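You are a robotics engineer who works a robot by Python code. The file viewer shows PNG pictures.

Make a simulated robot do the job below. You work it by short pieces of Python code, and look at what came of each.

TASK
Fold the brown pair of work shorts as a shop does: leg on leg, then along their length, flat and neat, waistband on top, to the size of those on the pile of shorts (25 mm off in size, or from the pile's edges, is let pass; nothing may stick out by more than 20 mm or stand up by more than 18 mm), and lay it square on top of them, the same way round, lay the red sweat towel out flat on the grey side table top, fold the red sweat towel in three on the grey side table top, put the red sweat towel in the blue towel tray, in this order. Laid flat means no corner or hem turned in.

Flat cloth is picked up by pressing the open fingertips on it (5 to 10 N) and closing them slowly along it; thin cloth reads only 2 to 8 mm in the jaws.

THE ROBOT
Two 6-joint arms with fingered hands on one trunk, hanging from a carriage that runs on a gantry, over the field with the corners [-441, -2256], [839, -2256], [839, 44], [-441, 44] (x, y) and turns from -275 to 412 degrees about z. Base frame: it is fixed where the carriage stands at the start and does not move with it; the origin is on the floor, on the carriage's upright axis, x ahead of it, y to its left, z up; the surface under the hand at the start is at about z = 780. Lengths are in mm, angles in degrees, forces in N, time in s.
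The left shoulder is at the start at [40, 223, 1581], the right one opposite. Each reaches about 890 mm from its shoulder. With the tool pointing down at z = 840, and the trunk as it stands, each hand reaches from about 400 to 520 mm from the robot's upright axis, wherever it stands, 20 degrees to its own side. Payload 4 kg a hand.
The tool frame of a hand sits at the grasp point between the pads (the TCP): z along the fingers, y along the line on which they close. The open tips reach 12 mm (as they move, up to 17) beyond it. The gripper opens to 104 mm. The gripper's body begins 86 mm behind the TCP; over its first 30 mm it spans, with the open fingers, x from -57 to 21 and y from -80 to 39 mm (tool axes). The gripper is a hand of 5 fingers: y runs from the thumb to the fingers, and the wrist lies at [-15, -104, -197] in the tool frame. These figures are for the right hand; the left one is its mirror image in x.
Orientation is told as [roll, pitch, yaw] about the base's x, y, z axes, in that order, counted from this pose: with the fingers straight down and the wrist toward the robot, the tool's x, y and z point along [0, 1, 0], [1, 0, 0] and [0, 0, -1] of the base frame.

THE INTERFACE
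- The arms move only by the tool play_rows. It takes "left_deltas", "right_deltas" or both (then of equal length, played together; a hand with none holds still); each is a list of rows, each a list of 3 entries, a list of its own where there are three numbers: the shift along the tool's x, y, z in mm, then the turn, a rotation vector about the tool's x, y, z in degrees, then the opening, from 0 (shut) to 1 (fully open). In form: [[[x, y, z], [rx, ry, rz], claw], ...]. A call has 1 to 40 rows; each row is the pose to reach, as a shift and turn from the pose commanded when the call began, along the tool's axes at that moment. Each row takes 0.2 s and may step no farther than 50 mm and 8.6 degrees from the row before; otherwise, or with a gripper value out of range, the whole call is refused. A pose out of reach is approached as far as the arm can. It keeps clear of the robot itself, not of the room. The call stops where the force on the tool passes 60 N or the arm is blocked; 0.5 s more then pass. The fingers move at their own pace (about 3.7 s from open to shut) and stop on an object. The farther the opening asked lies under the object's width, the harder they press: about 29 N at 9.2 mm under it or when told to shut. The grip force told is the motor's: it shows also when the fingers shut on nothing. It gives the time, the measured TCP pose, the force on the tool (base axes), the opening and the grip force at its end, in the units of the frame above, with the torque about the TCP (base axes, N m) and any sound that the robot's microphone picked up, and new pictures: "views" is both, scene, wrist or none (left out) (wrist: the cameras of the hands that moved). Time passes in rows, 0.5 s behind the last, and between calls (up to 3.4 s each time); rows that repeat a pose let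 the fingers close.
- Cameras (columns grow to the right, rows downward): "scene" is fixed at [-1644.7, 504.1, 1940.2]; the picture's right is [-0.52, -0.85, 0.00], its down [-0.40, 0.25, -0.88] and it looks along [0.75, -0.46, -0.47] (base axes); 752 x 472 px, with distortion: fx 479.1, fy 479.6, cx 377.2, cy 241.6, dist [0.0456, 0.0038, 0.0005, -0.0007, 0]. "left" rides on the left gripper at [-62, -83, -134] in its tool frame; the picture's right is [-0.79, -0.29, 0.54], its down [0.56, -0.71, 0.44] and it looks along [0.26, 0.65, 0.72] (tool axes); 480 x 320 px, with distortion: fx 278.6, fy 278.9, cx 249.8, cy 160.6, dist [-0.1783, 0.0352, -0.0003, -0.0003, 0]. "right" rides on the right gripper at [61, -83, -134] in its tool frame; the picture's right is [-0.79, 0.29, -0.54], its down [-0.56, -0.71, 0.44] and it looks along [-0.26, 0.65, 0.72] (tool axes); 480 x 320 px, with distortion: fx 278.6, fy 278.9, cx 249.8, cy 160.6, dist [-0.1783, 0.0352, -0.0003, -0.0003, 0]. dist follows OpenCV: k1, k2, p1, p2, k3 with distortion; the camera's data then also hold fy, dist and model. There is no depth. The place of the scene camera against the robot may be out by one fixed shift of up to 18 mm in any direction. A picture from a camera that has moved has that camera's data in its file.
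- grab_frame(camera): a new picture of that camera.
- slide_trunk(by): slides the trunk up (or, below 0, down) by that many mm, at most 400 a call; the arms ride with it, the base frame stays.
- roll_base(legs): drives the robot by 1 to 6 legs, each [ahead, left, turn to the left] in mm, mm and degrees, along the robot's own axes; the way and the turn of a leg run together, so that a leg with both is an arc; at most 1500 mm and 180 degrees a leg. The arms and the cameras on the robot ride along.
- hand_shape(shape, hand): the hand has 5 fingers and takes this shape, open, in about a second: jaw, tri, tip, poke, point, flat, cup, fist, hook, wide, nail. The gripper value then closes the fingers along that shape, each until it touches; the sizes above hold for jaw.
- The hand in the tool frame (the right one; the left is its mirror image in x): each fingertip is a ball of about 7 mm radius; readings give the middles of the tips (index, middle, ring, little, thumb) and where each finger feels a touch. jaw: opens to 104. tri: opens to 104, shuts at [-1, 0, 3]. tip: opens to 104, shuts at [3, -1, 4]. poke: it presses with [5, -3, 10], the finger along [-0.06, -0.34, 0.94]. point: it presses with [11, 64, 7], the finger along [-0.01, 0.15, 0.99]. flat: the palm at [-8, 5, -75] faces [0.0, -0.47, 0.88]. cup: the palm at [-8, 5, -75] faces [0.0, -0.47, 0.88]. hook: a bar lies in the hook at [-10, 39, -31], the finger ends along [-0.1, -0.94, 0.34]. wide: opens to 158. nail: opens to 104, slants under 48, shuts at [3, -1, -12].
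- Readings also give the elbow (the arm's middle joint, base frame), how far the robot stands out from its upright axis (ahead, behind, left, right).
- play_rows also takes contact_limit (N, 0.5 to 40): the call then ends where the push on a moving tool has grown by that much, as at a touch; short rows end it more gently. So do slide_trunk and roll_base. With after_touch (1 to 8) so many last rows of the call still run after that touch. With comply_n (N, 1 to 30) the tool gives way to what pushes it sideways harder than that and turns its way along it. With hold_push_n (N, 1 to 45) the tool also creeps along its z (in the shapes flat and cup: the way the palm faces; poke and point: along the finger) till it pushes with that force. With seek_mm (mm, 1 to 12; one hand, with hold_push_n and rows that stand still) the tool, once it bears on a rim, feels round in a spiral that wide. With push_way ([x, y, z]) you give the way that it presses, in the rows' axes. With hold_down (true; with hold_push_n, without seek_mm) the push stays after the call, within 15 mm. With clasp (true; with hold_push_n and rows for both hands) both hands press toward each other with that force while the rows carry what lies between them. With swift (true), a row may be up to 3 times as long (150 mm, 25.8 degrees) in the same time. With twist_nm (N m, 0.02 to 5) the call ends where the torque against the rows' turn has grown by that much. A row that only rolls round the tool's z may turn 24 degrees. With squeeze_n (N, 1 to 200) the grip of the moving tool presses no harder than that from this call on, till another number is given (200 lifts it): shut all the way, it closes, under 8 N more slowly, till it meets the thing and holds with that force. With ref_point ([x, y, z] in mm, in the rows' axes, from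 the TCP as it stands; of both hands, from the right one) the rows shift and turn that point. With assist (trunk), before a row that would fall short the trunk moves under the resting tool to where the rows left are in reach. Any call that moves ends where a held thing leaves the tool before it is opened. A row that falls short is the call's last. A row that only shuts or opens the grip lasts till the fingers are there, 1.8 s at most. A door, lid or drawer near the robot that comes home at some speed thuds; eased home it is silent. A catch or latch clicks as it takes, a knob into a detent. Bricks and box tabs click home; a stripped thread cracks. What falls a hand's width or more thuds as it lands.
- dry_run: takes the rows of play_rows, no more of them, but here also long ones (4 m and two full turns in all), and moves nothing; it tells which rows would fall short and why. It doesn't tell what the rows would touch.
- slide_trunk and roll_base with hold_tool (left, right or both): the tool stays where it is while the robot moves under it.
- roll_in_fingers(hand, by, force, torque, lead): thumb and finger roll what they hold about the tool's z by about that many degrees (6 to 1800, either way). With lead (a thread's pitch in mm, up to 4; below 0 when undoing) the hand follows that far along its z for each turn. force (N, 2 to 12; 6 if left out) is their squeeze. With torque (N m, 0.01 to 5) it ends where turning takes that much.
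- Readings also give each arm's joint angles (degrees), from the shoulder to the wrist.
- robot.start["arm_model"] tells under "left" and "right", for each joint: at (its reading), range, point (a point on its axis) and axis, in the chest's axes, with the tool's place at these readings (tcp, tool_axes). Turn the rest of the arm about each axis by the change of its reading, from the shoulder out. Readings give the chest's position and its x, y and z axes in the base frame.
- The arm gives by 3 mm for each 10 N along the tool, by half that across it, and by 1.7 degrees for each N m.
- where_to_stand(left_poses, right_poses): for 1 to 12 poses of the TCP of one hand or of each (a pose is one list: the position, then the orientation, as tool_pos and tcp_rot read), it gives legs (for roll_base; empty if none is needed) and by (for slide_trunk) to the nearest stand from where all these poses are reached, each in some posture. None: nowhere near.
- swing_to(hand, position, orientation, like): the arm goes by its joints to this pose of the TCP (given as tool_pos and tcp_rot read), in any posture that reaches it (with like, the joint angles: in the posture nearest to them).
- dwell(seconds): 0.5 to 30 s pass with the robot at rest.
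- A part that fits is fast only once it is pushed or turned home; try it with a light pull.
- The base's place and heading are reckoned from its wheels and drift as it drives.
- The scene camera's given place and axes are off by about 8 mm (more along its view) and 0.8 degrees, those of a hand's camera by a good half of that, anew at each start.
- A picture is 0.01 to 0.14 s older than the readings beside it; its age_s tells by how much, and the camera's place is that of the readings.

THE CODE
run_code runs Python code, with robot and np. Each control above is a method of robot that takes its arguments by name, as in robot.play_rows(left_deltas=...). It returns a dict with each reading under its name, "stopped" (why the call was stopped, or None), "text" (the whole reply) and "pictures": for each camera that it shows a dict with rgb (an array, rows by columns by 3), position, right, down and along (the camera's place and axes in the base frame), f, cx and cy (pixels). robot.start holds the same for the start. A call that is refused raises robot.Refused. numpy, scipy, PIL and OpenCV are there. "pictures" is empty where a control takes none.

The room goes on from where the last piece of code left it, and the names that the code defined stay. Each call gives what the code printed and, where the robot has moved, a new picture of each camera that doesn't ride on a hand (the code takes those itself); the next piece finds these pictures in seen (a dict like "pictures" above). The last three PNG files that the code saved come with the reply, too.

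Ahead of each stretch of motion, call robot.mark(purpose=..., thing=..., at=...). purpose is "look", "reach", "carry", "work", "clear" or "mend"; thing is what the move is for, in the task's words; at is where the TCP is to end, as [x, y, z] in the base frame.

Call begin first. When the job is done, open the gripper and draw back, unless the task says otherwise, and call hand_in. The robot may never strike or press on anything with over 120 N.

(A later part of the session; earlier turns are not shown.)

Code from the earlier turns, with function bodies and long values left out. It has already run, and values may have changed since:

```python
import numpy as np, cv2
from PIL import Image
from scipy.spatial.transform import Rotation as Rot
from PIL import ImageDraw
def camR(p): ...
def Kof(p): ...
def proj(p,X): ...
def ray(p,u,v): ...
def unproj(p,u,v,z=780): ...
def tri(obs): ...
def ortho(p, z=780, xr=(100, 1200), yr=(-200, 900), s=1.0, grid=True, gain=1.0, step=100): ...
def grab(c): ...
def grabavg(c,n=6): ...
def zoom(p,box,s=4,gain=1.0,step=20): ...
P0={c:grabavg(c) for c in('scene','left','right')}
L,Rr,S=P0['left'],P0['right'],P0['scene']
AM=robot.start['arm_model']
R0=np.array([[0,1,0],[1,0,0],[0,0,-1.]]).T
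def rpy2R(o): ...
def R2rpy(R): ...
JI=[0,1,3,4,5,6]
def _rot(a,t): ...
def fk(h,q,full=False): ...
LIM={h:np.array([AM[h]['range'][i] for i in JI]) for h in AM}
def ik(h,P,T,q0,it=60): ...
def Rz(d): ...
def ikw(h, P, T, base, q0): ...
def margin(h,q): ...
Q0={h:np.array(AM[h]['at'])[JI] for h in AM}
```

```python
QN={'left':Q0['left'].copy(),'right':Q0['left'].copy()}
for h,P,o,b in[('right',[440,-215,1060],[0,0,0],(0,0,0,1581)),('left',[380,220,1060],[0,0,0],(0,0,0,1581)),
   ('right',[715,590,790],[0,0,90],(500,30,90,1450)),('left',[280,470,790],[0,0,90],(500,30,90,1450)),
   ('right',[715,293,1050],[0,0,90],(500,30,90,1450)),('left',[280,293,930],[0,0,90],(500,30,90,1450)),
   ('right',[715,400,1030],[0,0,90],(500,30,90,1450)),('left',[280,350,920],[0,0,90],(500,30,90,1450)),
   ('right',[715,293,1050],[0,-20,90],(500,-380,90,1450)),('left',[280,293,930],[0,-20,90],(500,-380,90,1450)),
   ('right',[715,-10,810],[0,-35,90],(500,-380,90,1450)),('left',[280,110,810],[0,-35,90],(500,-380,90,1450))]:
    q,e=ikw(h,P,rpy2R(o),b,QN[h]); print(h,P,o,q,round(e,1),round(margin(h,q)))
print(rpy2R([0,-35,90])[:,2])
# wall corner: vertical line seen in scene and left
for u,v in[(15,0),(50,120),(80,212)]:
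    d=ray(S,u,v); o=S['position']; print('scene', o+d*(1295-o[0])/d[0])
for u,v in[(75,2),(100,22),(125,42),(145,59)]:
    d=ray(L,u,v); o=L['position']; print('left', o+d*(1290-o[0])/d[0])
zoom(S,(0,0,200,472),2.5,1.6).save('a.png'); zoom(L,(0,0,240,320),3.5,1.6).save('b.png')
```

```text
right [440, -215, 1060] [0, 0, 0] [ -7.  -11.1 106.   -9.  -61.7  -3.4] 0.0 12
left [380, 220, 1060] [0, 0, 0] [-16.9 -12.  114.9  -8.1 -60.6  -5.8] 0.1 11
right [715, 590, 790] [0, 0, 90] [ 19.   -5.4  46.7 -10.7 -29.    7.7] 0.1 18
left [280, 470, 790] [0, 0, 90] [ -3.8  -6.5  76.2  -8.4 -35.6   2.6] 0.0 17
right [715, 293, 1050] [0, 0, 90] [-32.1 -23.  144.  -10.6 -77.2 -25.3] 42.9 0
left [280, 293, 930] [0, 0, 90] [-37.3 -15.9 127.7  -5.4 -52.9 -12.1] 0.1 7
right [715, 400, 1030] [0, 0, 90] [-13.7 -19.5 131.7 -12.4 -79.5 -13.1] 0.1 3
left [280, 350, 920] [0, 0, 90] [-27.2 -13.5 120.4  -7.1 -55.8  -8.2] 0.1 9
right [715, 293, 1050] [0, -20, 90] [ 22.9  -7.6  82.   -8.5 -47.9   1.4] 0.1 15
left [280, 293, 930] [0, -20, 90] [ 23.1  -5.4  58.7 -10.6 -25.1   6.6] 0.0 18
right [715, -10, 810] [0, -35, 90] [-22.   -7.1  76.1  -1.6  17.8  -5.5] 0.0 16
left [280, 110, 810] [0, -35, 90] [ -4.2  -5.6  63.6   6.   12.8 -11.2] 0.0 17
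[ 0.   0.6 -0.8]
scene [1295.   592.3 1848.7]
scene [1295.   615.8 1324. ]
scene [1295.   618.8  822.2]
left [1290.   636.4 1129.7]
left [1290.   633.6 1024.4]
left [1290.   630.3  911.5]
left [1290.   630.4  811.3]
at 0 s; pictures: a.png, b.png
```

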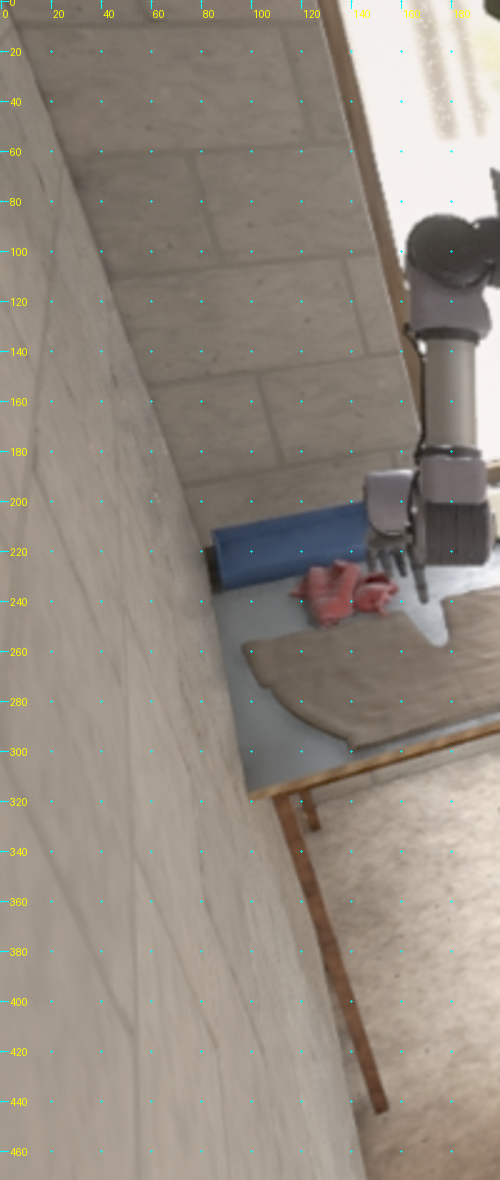

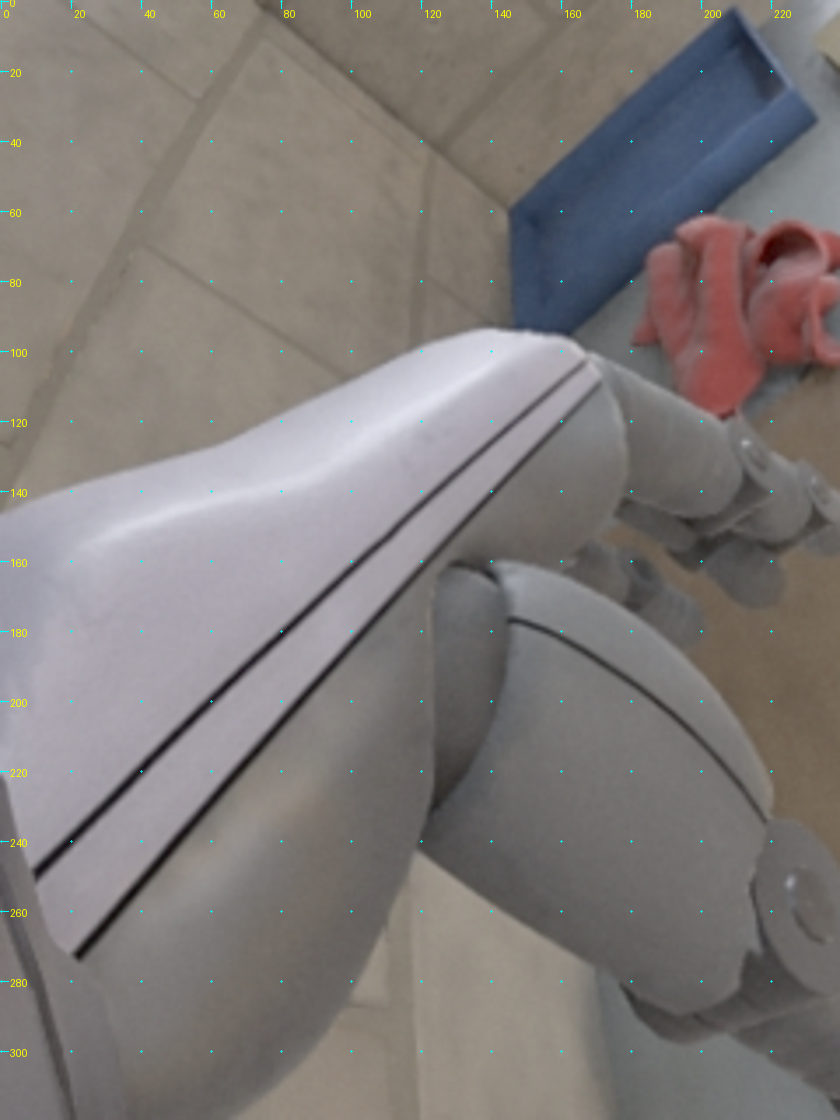

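```python
from scipy.spatial.transform import Slerp
from scipy.interpolate import CubicSpline, PchipInterpolator
ST=dict(robot.start); CL={'left':1.0,'right':1.0}
def upd(r,show=True):
    for k,v in r.items():
        if k not in('pictures',): ST[k]=v
    if show: brief(r)
    return r
def brief(r=None):
    r=r or ST
    print('t',r.get('t'),'stopped',r.get('stopped'),'base',ST['robot x, y, heading'],'chest',ST['chest position'])
    for h in('left','right'):
        print(' ',h,ST[h+'_tool_pos'],ST[h+'_tcp_rot'],'F',ST[h+'_contact_force'],'w',ST[h+'_grip_width'],'g',ST[h+'_grasp_force'],'q',ST[h+'_joint angles'])
def pose(h): return np.array(ST[h+'_tool_pos'],float),rpy2R(ST[h+'_tcp_rot'])
def base():
    c=ST['chest position']; a=np.array(ST['chest axes'])
    return (c[0],c[1],ST['robot x, y, heading'][2],c[2])
def curq(h): return np.array(ST[h+'_joint angles'])[JI]
def asR(o): 
    o=np.array(o,float); return o if o.shape==(3,3) else rpy2R(o)
def mkpath(h,wps,n,ease=True,ts=None):
    # wps: list of (pos, rot, claw); returns n world poses
    p0,r0=pose(h); Ps=[p0]+[np.array(w[0],float) for w in wps]; Rs=[r0]; Cs=[CL[h]]
    for w in wps:
        Rs.append(Rs[-1] if w[1] is None else asR(w[1])); Cs.append(Cs[-1] if len(w)<3 or w[2] is None else w[2])
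    if ts is None:
        d=[max(np.linalg.norm(Ps[i+1]-Ps[i]),5*np.degrees(Rot.from_matrix(Rs[i].T@Rs[i+1]).magnitude()),1) for i in range(len(wps))]
        ts=np.r_[0,np.cumsum(d)]
    else: ts=np.r_[0,ts]
    ts=ts/ts[-1]; u=np.arange(1,n+1)/n
    if ease: u=0.35*u+0.65*(0.5-0.5*np.cos(np.pi*u))
    u=np.clip(u,0,1)
    pp=PchipInterpolator(ts,np.array(Ps))(u); rr=Slerp(ts,Rot.from_matrix(np.array(Rs)))(u).as_matrix(); cc=np.interp(u,ts,Cs)
    return [(pp[i],rr[i],float(cc[i])) for i in range(n)]
def torows(h,path):
    p0,r0=pose(h)
    return [[(r0.T@(p-p0)).round(2).tolist(),np.degrees(Rot.from_matrix(r0.T@R).as_rotvec()).round(2).tolist(),round(float(np.clip(c,0,1)),3)] for p,R,c in path]
def steps(h,path):
    p,R=pose(h); a=b=0
    for P,T,c in path:
        a=max(a,np.linalg.norm(P-p)); b=max(b,np.degrees(Rot.from_matrix(R.T@T).magnitude())); p,R=P,T
    return a,b
def chk(h,path,b=None):
    q=curq(h); b=b or base(); m=999; E=0
    for P,T,c in path:
        q,e=ikw(h,P,T,b,q); m=min(m,margin(h,q)); E=max(E,e)
    return round(m),round(E,1)
def plan(left=None,right=None,v=40,w=7.5,ease=True,ts=None,nmin=2):
    W={h:x for h,x in(('left',left),('right',right)) if x}
    for n in range(nmin,41):
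        PP={h:mkpath(h,W[h],n,ease,ts) for h in W}
        if all(steps(h,PP[h])[0]<=v and steps(h,PP[h])[1]<=w for h in W): return PP
    raise Exception('too long %s'%[steps(h,PP[h]) for h in W])
def play(PP,hold=0,force=False,**kw):
    for h in PP:
        m,E=chk(h,PP[h]); 
        if E>3 and not force: raise Exception('IK %s %s %s'%(h,m,E))
    a={h+'_deltas':torows(h,PP[h]+[PP[h][-1]]*hold) for h in PP}
    r=robot.play_rows(**a,**kw)
    for h in PP: CL[h]=PP[h][-1][2]
    return upd(r)
def move(left=None,right=None,v=40,w=7.5,ease=True,ts=None,hold=0,nmin=2,**kw):
    return play(plan(left,right,v,w,ease,ts,nmin),hold,**kw)
def legto(x,y,hd):
    bx,by,bh,_=base(); th=np.radians(hd-bh); d=Rz(bh)[:2,:2].T@np.array([x-bx,y-by])
    if abs(th)>1e-3:
        V=np.array([[np.sin(th),-(1-np.cos(th))],[1-np.cos(th),np.sin(th)]])/th; d=np.linalg.solve(V,d)
    return [float(d[0]),float(d[1]),float(hd-bh)]
robot.mark(purpose='reach',thing='brown pair of work shorts',at=[715,470,930])
r=upd(robot.swing_to(hand='right',position=[450,-215,1060],orientation=[0,0,0],like=[-7,-11,0,106,-9,-62,-3]))
print(r['text'])
```

```text
t 4.6 stopped None base [-3.7, 1.9, 0.1] chest [0.0, 0.0, 1580.5]
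  left [308.3, 327.8, 1025.5] [0.0, 0.0, 0.0] F [0.0, 0.2, 0.1] w 103.6 g 0.0 q [-31.1, 14.1, 0.0, 115.7, 7.1, -47.2, 8.3]
  right [450.3, -215.0, 1059.9] [0.1, 0.1, -0.2] F [-0.2, 0.4, 0.2] w 104.0 g 0.0 q [-5.3, -10.7, 0.0, 104.4, -9.0, -62.0, -2.8]
t: 4.6
left_tool_pos: [308.3, 327.8, 1025.5]
left_tcp_rot: [0.0, 0.0, 0.0]
left_contact_force: [0.0, 0.2, 0.1]
left_wrist_torque: [-0.02, 0.01, -0.01]
left_grip_width: 103.6
left_grasp_force: 0.0
left_shape: jaw
left_fingertips: [[-10.3, 58.1, 3.7], [9.9, 58.6, 3.8], [30.9, 58.9, 0.8], [55.3, 54.4, -18.4], [-0.1, -59.4, 2.5]]
left_joint angles: [-31.1, 14.1, 0.0, 115.7, 7.1, -47.2, 8.3]
left_elbow: [-106.1, 307.0, 1279.0]
right_tool_pos: [450.3, -215.0, 1059.9]
right_tcp_rot: [0.1, 0.1, -0.2]
right_contact_force: [-0.2, 0.4, 0.2]
right_wrist_torque: [-0.05, -0.01, -0.02]
right_grip_width: 104.0
right_grasp_force: 0.0
right_shape: jaw
right_fingertips: [[12.1, 57.2, 3.6], [-10.0, 58.6, 3.8], [-31.6, 58.6, -0.2], [-54.7, 54.8, -18.2], [-0.5, -59.5, 2.4]]
right_joint angles: [-5.3, -10.7, 0.0, 104.4, -9.0, -62.0, -2.8]
right_elbow: [39.0, -159.0, 1241.0]
trunk travel left (down, up): [-754.0, 46.0]
robot x, y, heading: [-3.7, 1.9, 0.1]
stands out: [530.0, 170.0, 390.0, 290.0]
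chest position: [0.0, 0.0, 1580.5]
chest axes: [[1.0, 0.0, 0.0], [0.0, 1.0, 0.0], [0.0, 0.0, 1.0]]
at 5 s; pictures: scene
```

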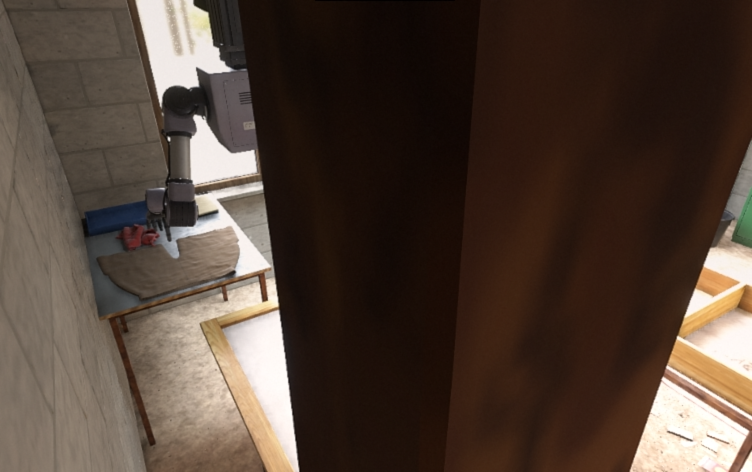

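```python
LOG=[]
def snap(tag,cams=('left','right'),n=4):
    out={}
    for c in cams:
        p=grabavg(c,n); p['tag']=tag; p['cam']=c
        if c!='scene': p['tool']=pose(c)
        LOG.append(p); out[c]=p
    return out
for c in P0: P0[c]['tag']='start'; P0[c]['cam']=c
P1=snap('p1',('right',))
leg=legto(500,20,90); print(leg)
r=upd(robot.roll_base(legs=[leg]))
P2=snap('p2',('left','right','scene'))
def both(P,name='a.png',s=2,gain=1.3):
    im=Image.new('RGB',(480*2*s,320*s))
    for i,c in enumerate(('left','right')):
        if c in P: im.paste(zoom(P[c],(0,0,480,320),s,gain,40),(i*480*s,0))
    im.save(name)
both(P2)
ortho(P2['left'],xr=(150,1100),yr=(-100,750),gain=1.4).save('b.png');ortho(P2['right'],xr=(150,1100),yr=(-100,750),gain=1.4).save('c.png')
```

```text
[407.9806683930437, -377.25746520752443, 89.9]
t 8.9 stopped None base [501.3, 12.8, 88.5] chest [503.0, 16.2, 1580.5]
  left [183.3, 332.9, 1025.5] [0.0, 0.0, 88.5] F [0.0, 0.2, -0.2] w 103.6 g 0.0 q [-31.1, 14.1, 0.0, 115.7, 7.1, -47.2, 8.3]
  right [729.5, 460.6, 1059.8] [0.2, 0.1, 88.4] F [-0.3, 0.3, -0.4] w 104.0 g 0.0 q [-5.3, -10.7, 0.0, 104.4, -8.9, -62.0, -2.9]
at 9 s; pictures: scene, a.png, b.png, c.png
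```

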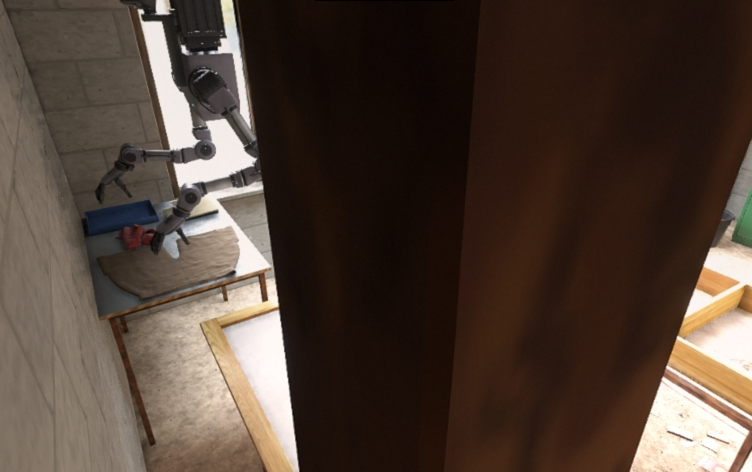

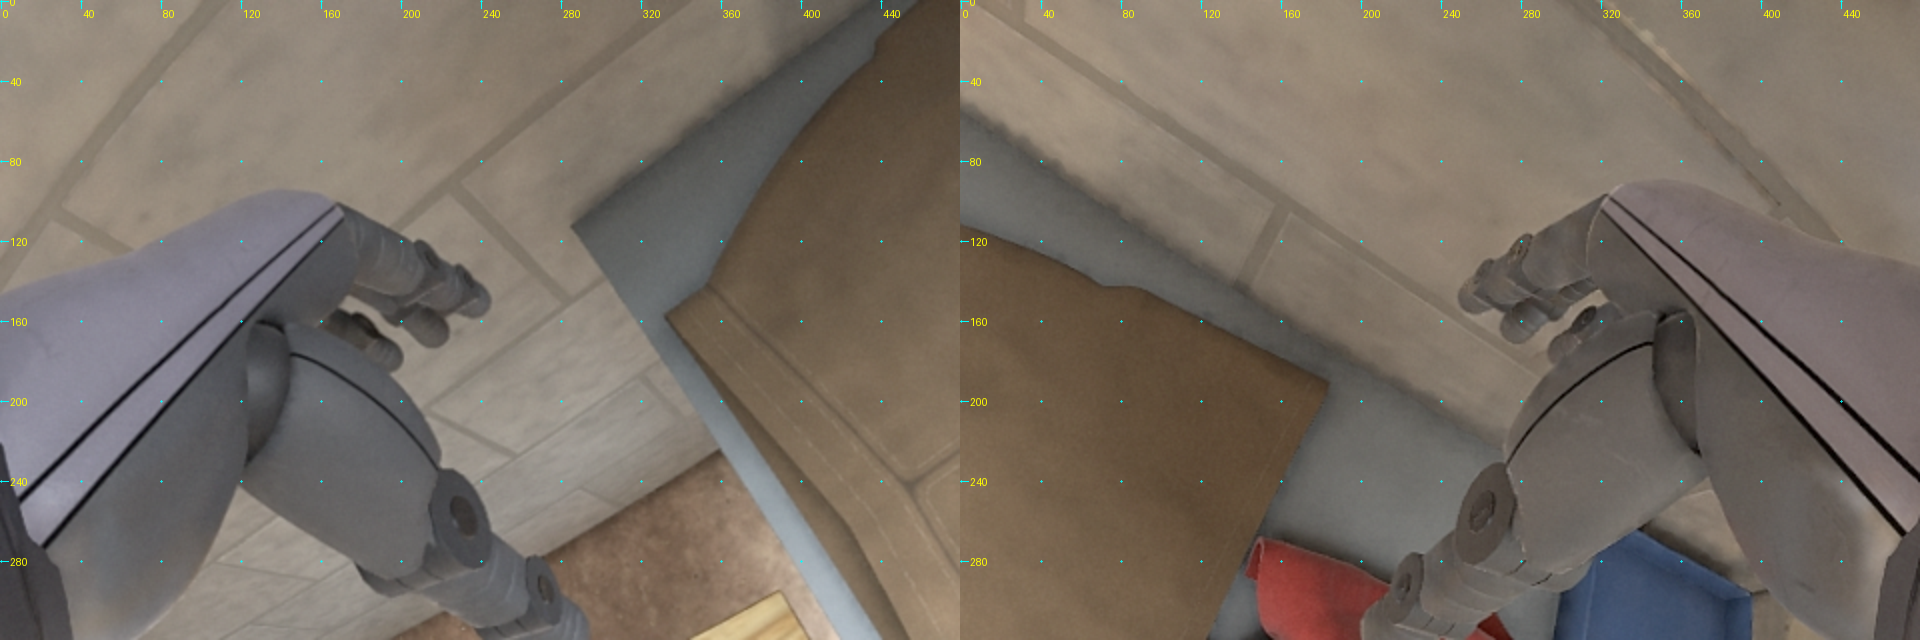

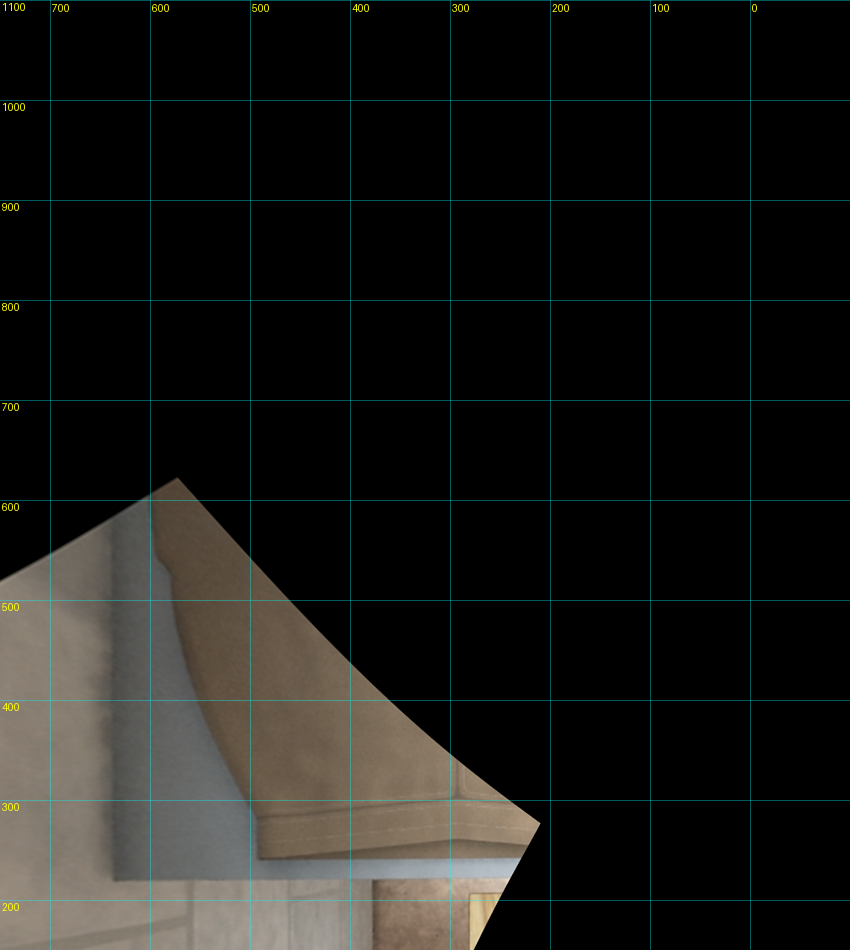

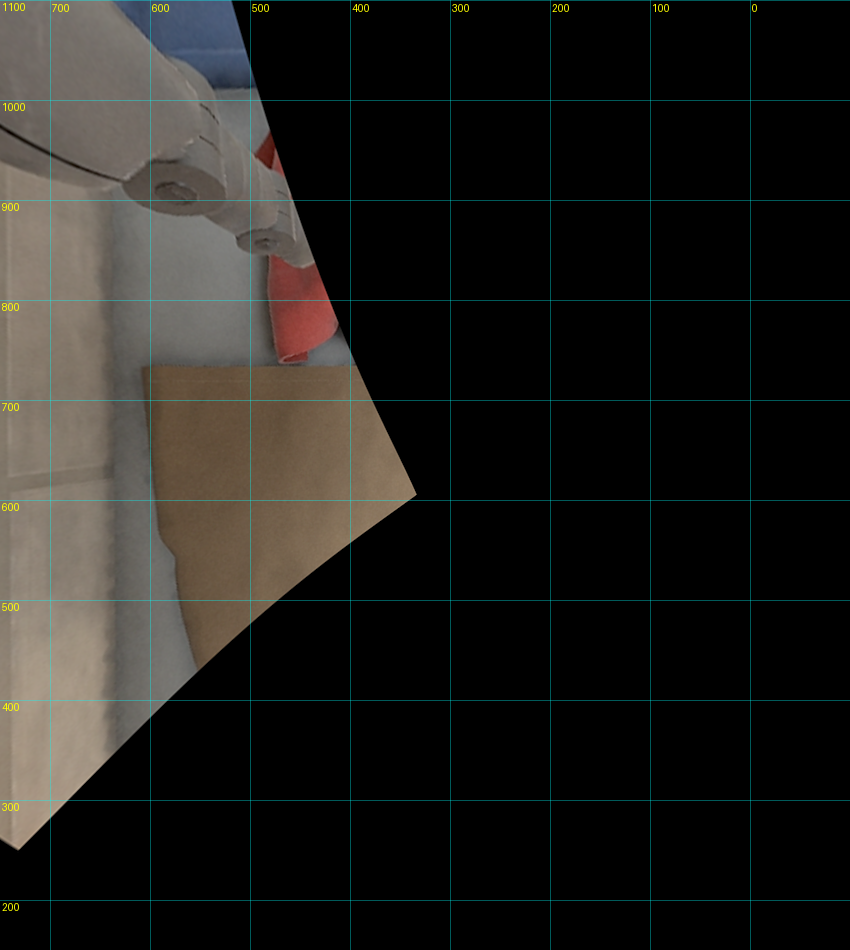

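```python
robot.mark(purpose='reach',thing='brown pair of work shorts',at=[715,565,835])
r=upd(robot.slide_trunk(by=-130),False)
P3=snap('p3')
r=move(left=[([265,455,835],[0,0,90],0.36)],right=[([715,565,835],[0,0,90],0.36)],v=25,nmin=10)
print(ST['left_fingertips'],ST['right_fingertips'])
P4=snap('p4')
both(P4)
def orth2(ps,name,xr,yr,s=2,z=780,gain=1.4,step=50):
    ims=[ortho(p,z=z,xr=xr,yr=yr,s=s,gain=gain,step=step) for p in ps]
    im=Image.new('RGB',(sum(i.width for i in ims),ims[0].height)); c=0
    for i in ims: im.paste(i,(c,0)); c+=i.width
    im.save(name)
orth2([P2['left'],P3['left'],P4['left']],'b.png',(200,400),(400,660),s=2.5,z=783)
orth2([P2['right'],P3['right'],P4['right']],'c.png',(520,780),(450,660),s=2.5,z=783)
```

```text
t 13.5 stopped None base [501.5, 13.0, 88.5] chest [503.2, 16.2, 1450.3]
  left [264.9, 455.6, 834.9] [0.0, 0.2, 90.1] F [0.0, -0.1, 0.1] w 37.6 g 0.2 q [-7.1, -3.6, 0.0, 88.8, -4.9, -44.8, 2.3]
  right [715.4, 564.7, 834.2] [-0.1, 0.1, 90.0] F [-0.1, -0.2, 0.2] w 37.2 g 0.2 q [14.0, -7.9, 0.0, 63.0, -10.0, -40.4, 3.3]
[[-7.9, 24.9, 4.0], [10.5, 24.7, 4.3], [28.0, 26.7, 0.5], [48.4, 26.7, -12.4], [0.4, -27.7, 2.8]] [[8.1, 24.8, 3.1], [-10.0, 26.1, 3.7], [-27.8, 25.5, -0.2], [-49.0, 26.5, -11.8], [-0.1, -24.2, 2.8]]
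at 13 s; pictures: scene, a.png, b.png, c.png
```

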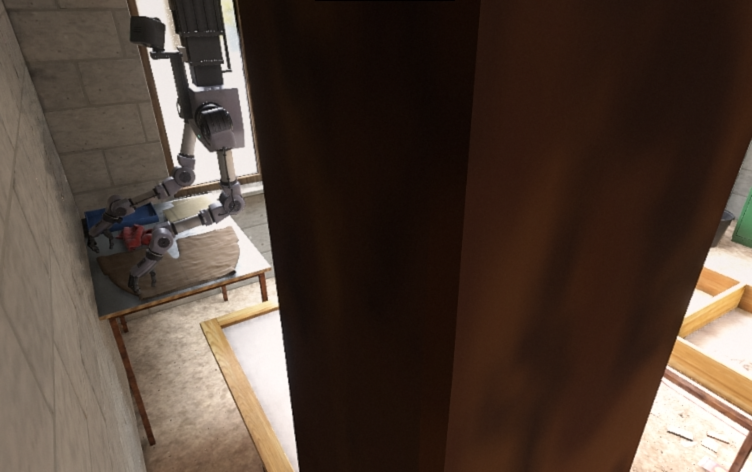

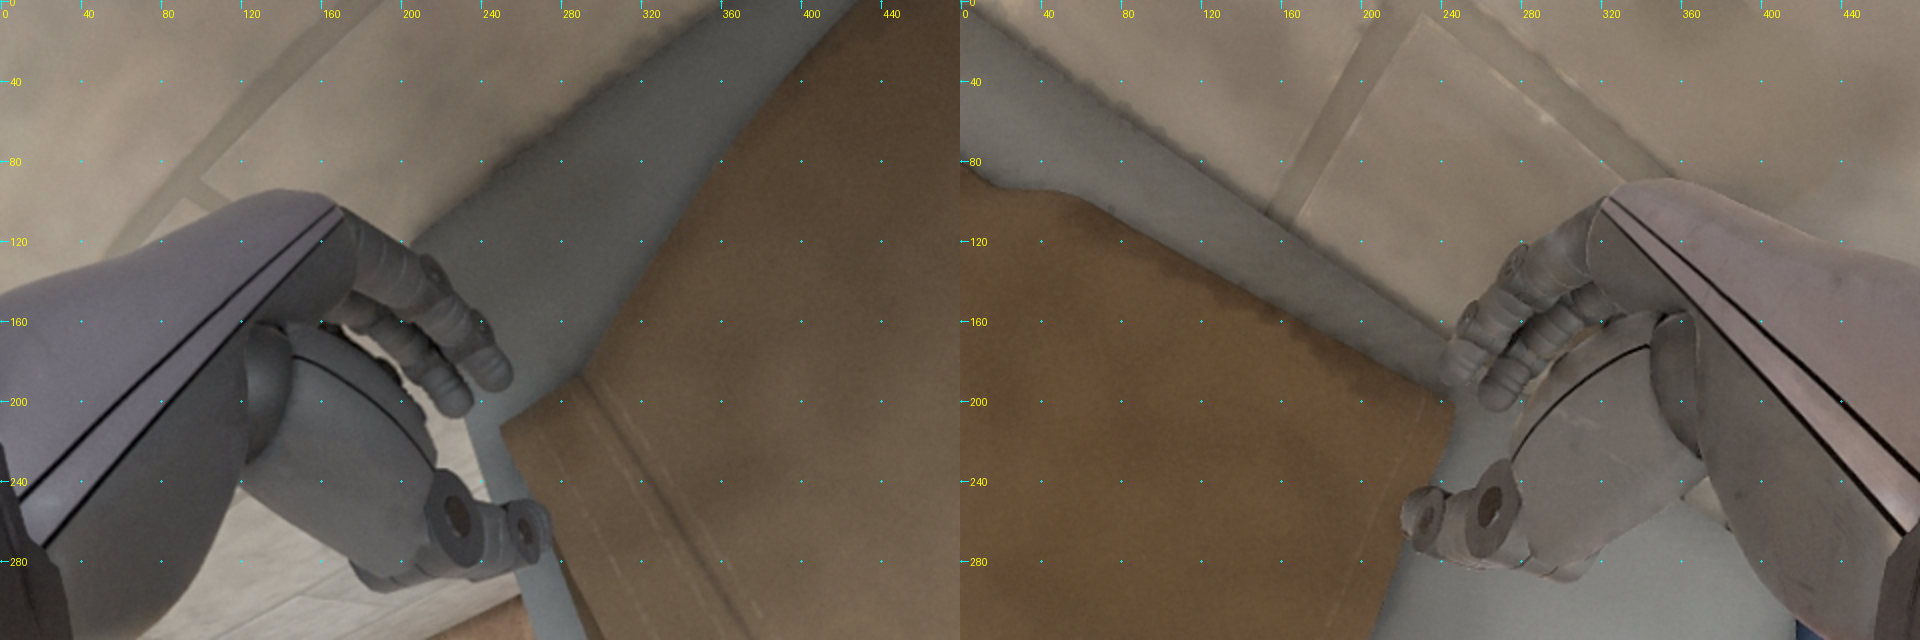

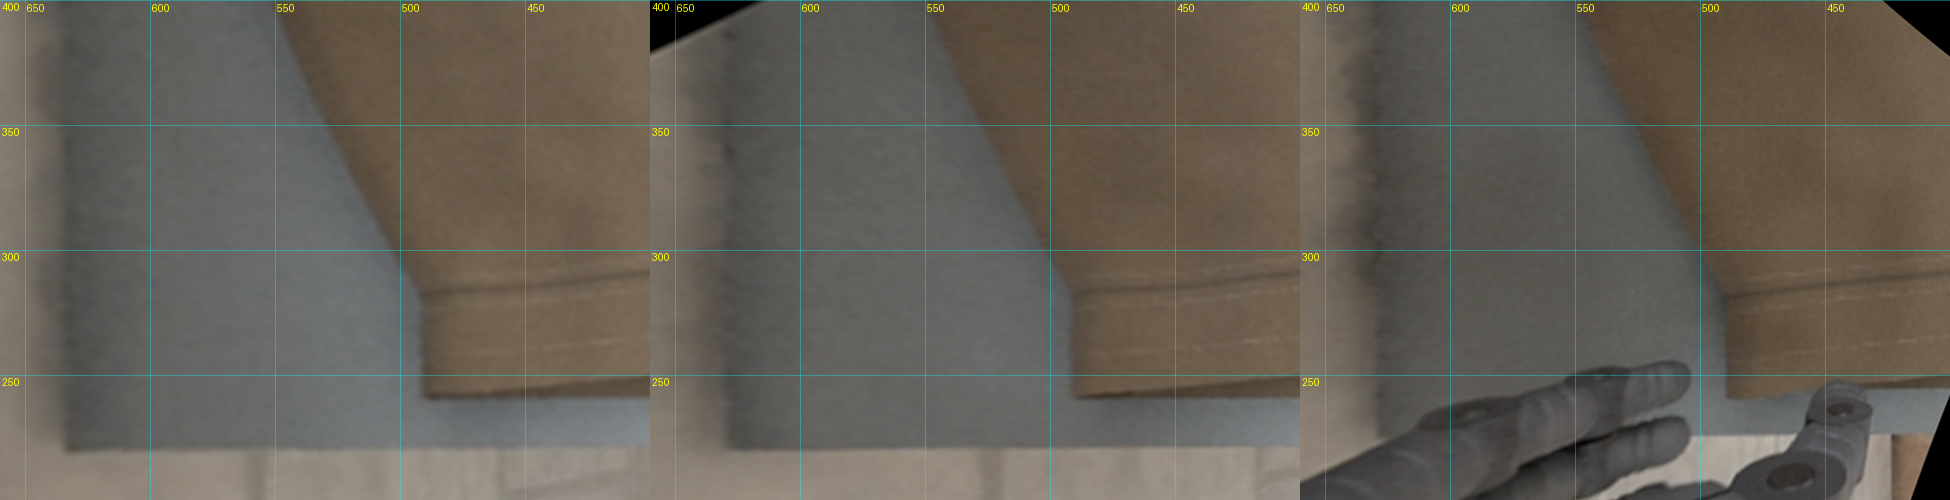

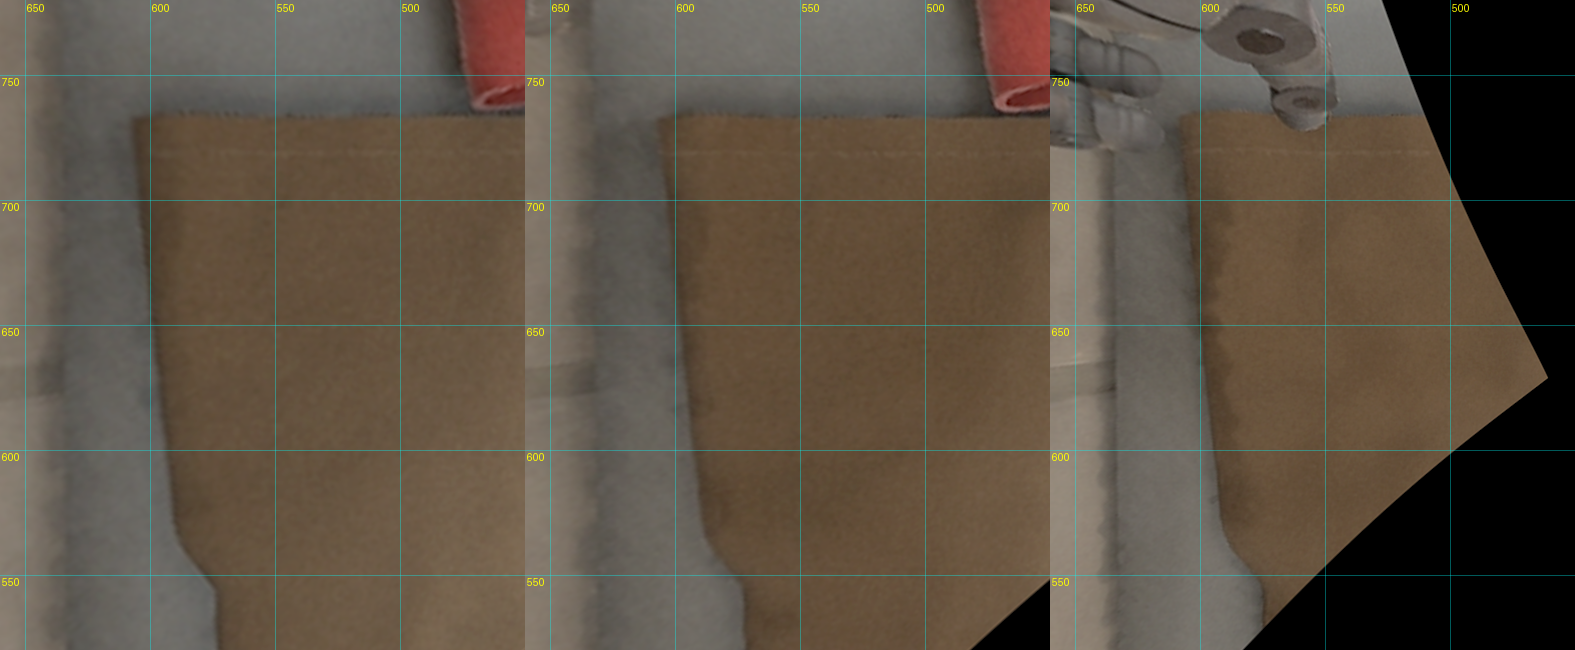

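```python
def tips(h):
    p,R=pose(h); return np.array(ST[h+'_fingertips'])@R.T+p
def tipview(P,name='a.png'):
    im=Image.new('RGB',(1600,800))
    for i,h in enumerate(('left','right')):
        if h not in P: continue
        box=(170,130,330,290); z=zoom(P[h],box,5,1.6); d=ImageDraw.Draw(z)
        for t in tips(h):
            u,v=proj(P[h],t)[0]; rr=7*278.6/((t-P[h]['position'])@P[h]['along'])*5
            c=((u+.5-box[0])*5,(v+.5-box[1])*5); d.ellipse([c[0]-rr,c[1]-rr,c[0]+rr,c[1]+rr],outline=(255,0,0))
        im.paste(z,(800*i,0))
    im.save(name)
tipview(P4)
for h in('left','right'):
    p,R=pose(h); print(h,R.T@(P4[h]['position']-p),(camR(P4[h])@R).round(3).tolist())
```

```text
left [ -60.2  -85.2 -133.3] [[-0.788, -0.29, 0.543], [0.559, -0.705, 0.436], [0.256, 0.647, 0.718]]
right [  60.   -82.5 -133.9] [[-0.789, 0.288, -0.542], [-0.557, -0.707, 0.436], [-0.257, 0.646, 0.718]]
at 13 s; pictures: a.png
```

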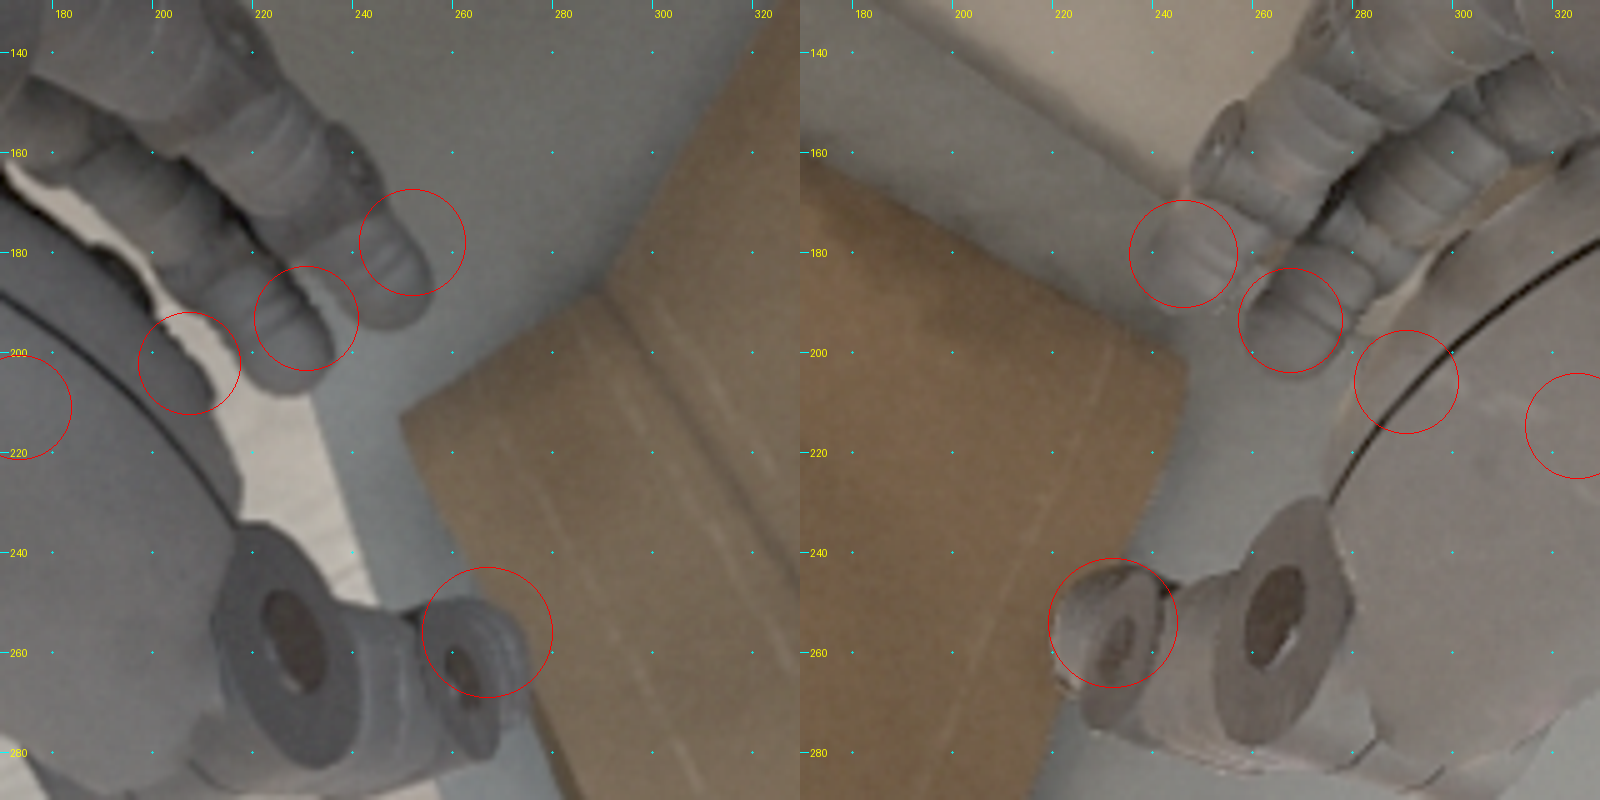

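```python
COFF={'left':np.array([-4.9,1.9,0]),'right':np.array([0,0,0.])}
def snap(tag,cams=('left','right'),n=4):
    out={}
    for c in cams:
        p=grabavg(c,n); p['tag']=tag; p['cam']=c
        if c!='scene':
            p['tool']=pose(c); p['pos0']=np.array(p['position']); p['position']=p['pos0']+p['tool'][1]@COFF[c]
        LOG.append(p); out[c]=p
    return out
r=move(left=[([268,457,801],[0,0,90],0.36)],right=[([715,571,801],[0,0,90],0.36)],v=15)
def still(hs,claws,**kw):
    a={h+'_deltas':[[[0,0,0],[0,0,0],float(CL[h] if c is None else c)] for c in claws] for h in hs}
    r=robot.play_rows(**a,**kw)
    for h in hs:
        if claws[-1] is not None: CL[h]=claws[-1]
    return upd(r)
r=still(('left','right'),[None]*4,hold_push_n=7)
print(r['text'])
P5=snap('p5'); both(P5)
```

```text
t 14.8 stopped None base [501.5, 13.0, 88.5] chest [503.2, 16.4, 1450.3]
  left [268.4, 456.9, 800.9] [-0.1, 0.1, 90.0] F [-0.2, -0.1, -0.1] w 36.8 g 0.0 q [-5.3, -3.6, 0.0, 80.3, -5.7, -38.1, 3.3]
  right [714.7, 571.3, 801.8] [-0.1, 0.0, 90.0] F [-0.4, 0.1, -0.1] w 38.4 g 0.1 q [17.8, -7.2, 0.0, 50.7, -11.3, -32.0, 6.1]
t 16.1 stopped None base [501.5, 13.0, 88.5] chest [503.2, 16.5, 1450.5]
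  left [268.2, 458.0, 793.9] [-0.1, 0.1, 90.1] F [1.2, -2.3, 10.0] w 37.6 g 0.1 q [-4.8, -3.5, 0.0, 78.2, -5.8, -36.7, 3.7]
  right [714.8, 573.0, 793.1] [-0.1, 0.0, 90.0] F [-0.9, -1.8, 8.8] w 38.8 g 0.0 q [19.2, -7.0, 0.0, 46.6, -12.2, -29.3, 7.3]
t: 16.1
left_tool_pos: [268.2, 458.0, 793.9]
left_tcp_rot: [-0.1, 0.1, 90.1]
left_contact_force: [1.2, -2.3, 10.0]
left_mean force: [0.52, -0.98, 4.26]
left_wrist_torque: [-0.14, -0.05, -0.01]
left_grip_width: 37.6
left_grasp_force: 0.1
left_shape: jaw
left_fingertips: [[-7.7, 25.1, 4.7], [10.4, 25.3, 4.2], [28.0, 26.7, 0.5], [48.4, 26.7, -12.4], [0.0, -28.1, 3.2]]
left_joint angles: [-4.8, -3.5, 0.0, 78.2, -5.8, -36.7, 3.7]
left_elbow: [302.0, 63.0, 1106.0]
right_tool_pos: [714.8, 573.0, 793.1]
right_tcp_rot: [-0.1, 0.0, 90.0]
right_contact_force: [-0.9, -1.8, 8.8]
right_mean force: [-0.55, -0.71, 3.37]
right_wrist_torque: [-0.09, -0.07, -0.02]
right_grip_width: 38.8
right_grasp_force: 0.0
right_shape: jaw
right_fingertips: [[8.1, 25.6, 4.2], [-10.0, 24.2, 3.0], [-27.8, 25.5, -0.2], [-49.0, 26.5, -11.8], [-0.1, -28.6, 3.2]]
right_joint angles: [19.2, -7.0, 0.0, 46.6, -12.2, -29.3, 7.3]
right_elbow: [689.0, 192.0, 1138.0]
left joints allow a turn about the tool's z of: [120.0, -60.0]
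right joints allow a turn about the tool's z of: [0.0, -50.0]
trunk travel left (down, up): [-624.0, 176.0]
robot x, y, heading: [501.5, 13.0, 88.5]
stands out: [620.0, 90.0, 310.0, 280.0]
chest position: [503.2, 16.5, 1450.5]
chest axes: [[0.0258, 0.9997, 0.0004], [-0.9997, 0.0258, -0.0001], [-0.0001, -0.0004, 1.0]]
at 16 s; pictures: scene, a.png
```

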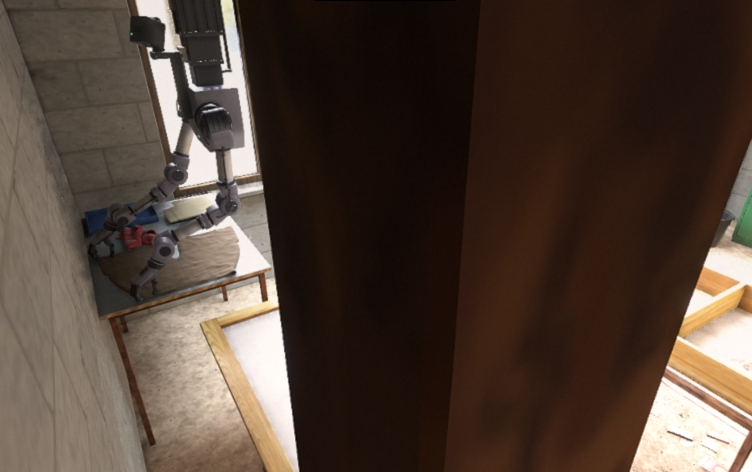

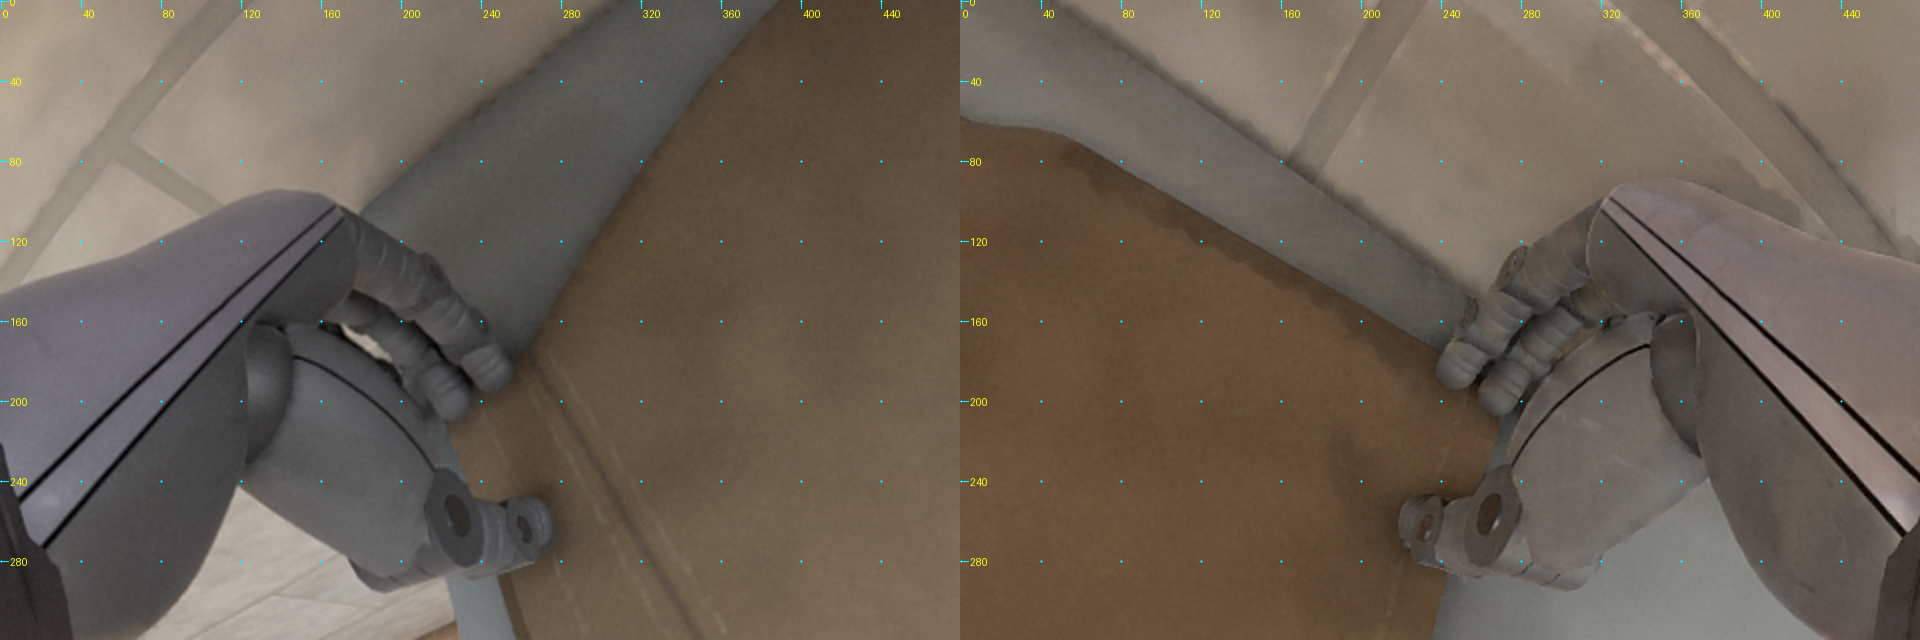

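```python
robot.mark(purpose='work',thing='brown pair of work shorts',at=[715,572,794])
r=still(('left','right'),list(np.linspace(0.32,0,9))+[0],hold_push_n=7)
print(r['text'])
P6=snap('p6'); both(P6)
```

```text
t 20.4 stopped None base [501.5, 13.0, 88.5] chest [503.2, 17.0, 1450.3]
  left [268.5, 459.2, 793.6] [-0.1, -0.5, 90.0] F [1.2, -0.4, 7.4] w 7.2 g 28.8 q [-4.9, -3.5, 0.0, 78.1, -5.9, -35.9, 3.7]
  right [714.4, 574.3, 792.5] [-0.1, -0.4, 90.0] F [-0.9, 0.4, 7.1] w 5.2 g 29.3 q [19.2, -7.0, 0.0, 46.3, -12.2, -28.6, 7.4]
t: 20.4
left_tool_pos: [268.5, 459.2, 793.6]
left_tcp_rot: [-0.1, -0.5, 90.0]
left_contact_force: [1.2, -0.4, 7.4]
left_mean force: [0.86, -0.11, 6.79]
left_wrist_torque: [0.09, 0.01, -0.02]
left_grip_width: 7.2
left_grasp_force: 28.8
left_shape: jaw
left_fingertips: [[-7.1, 12.0, 3.8], [10.4, 12.3, 4.0], [26.6, 6.2, -0.5], [45.6, 7.5, -12.1], [-0.2, 0.5, -0.9]]
left_joint angles: [-4.9, -3.5, 0.0, 78.1, -5.9, -35.9, 3.7]
left_elbow: [302.0, 62.1, 1106.0]
right_tool_pos: [714.4, 574.3, 792.5]
right_tcp_rot: [-0.1, -0.4, 90.0]
right_contact_force: [-0.9, 0.4, 7.1]
right_mean force: [-0.93, 0.16, 6.31]
right_wrist_torque: [0.07, -0.02, -0.03]
right_grip_width: 5.2
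right_grasp_force: 29.3
right_shape: jaw
right_fingertips: [[6.1, 11.2, 4.1], [-9.8, 8.5, 3.3], [-26.4, 5.7, 0.4], [-45.4, 6.5, -12.0], [-0.7, -0.9, -0.5]]
right_joint angles: [19.2, -7.0, 0.0, 46.3, -12.2, -28.6, 7.4]
right_elbow: [689.0, 192.0, 1138.0]
left joints allow a turn about the tool's z of: [120.0, -60.0]
right joints allow a turn about the tool's z of: [0.0, -50.0]
trunk travel left (down, up): [-624.0, 176.0]
robot x, y, heading: [501.5, 13.0, 88.5]
stands out: [610.0, 90.0, 310.0, 280.0]
chest position: [503.2, 17.0, 1450.3]
chest axes: [[0.0257, 0.9997, 0.0008], [-0.9997, 0.0257, -0.0001], [-0.0001, -0.0008, 1.0]]
at 20 s; pictures: scene, a.png
```

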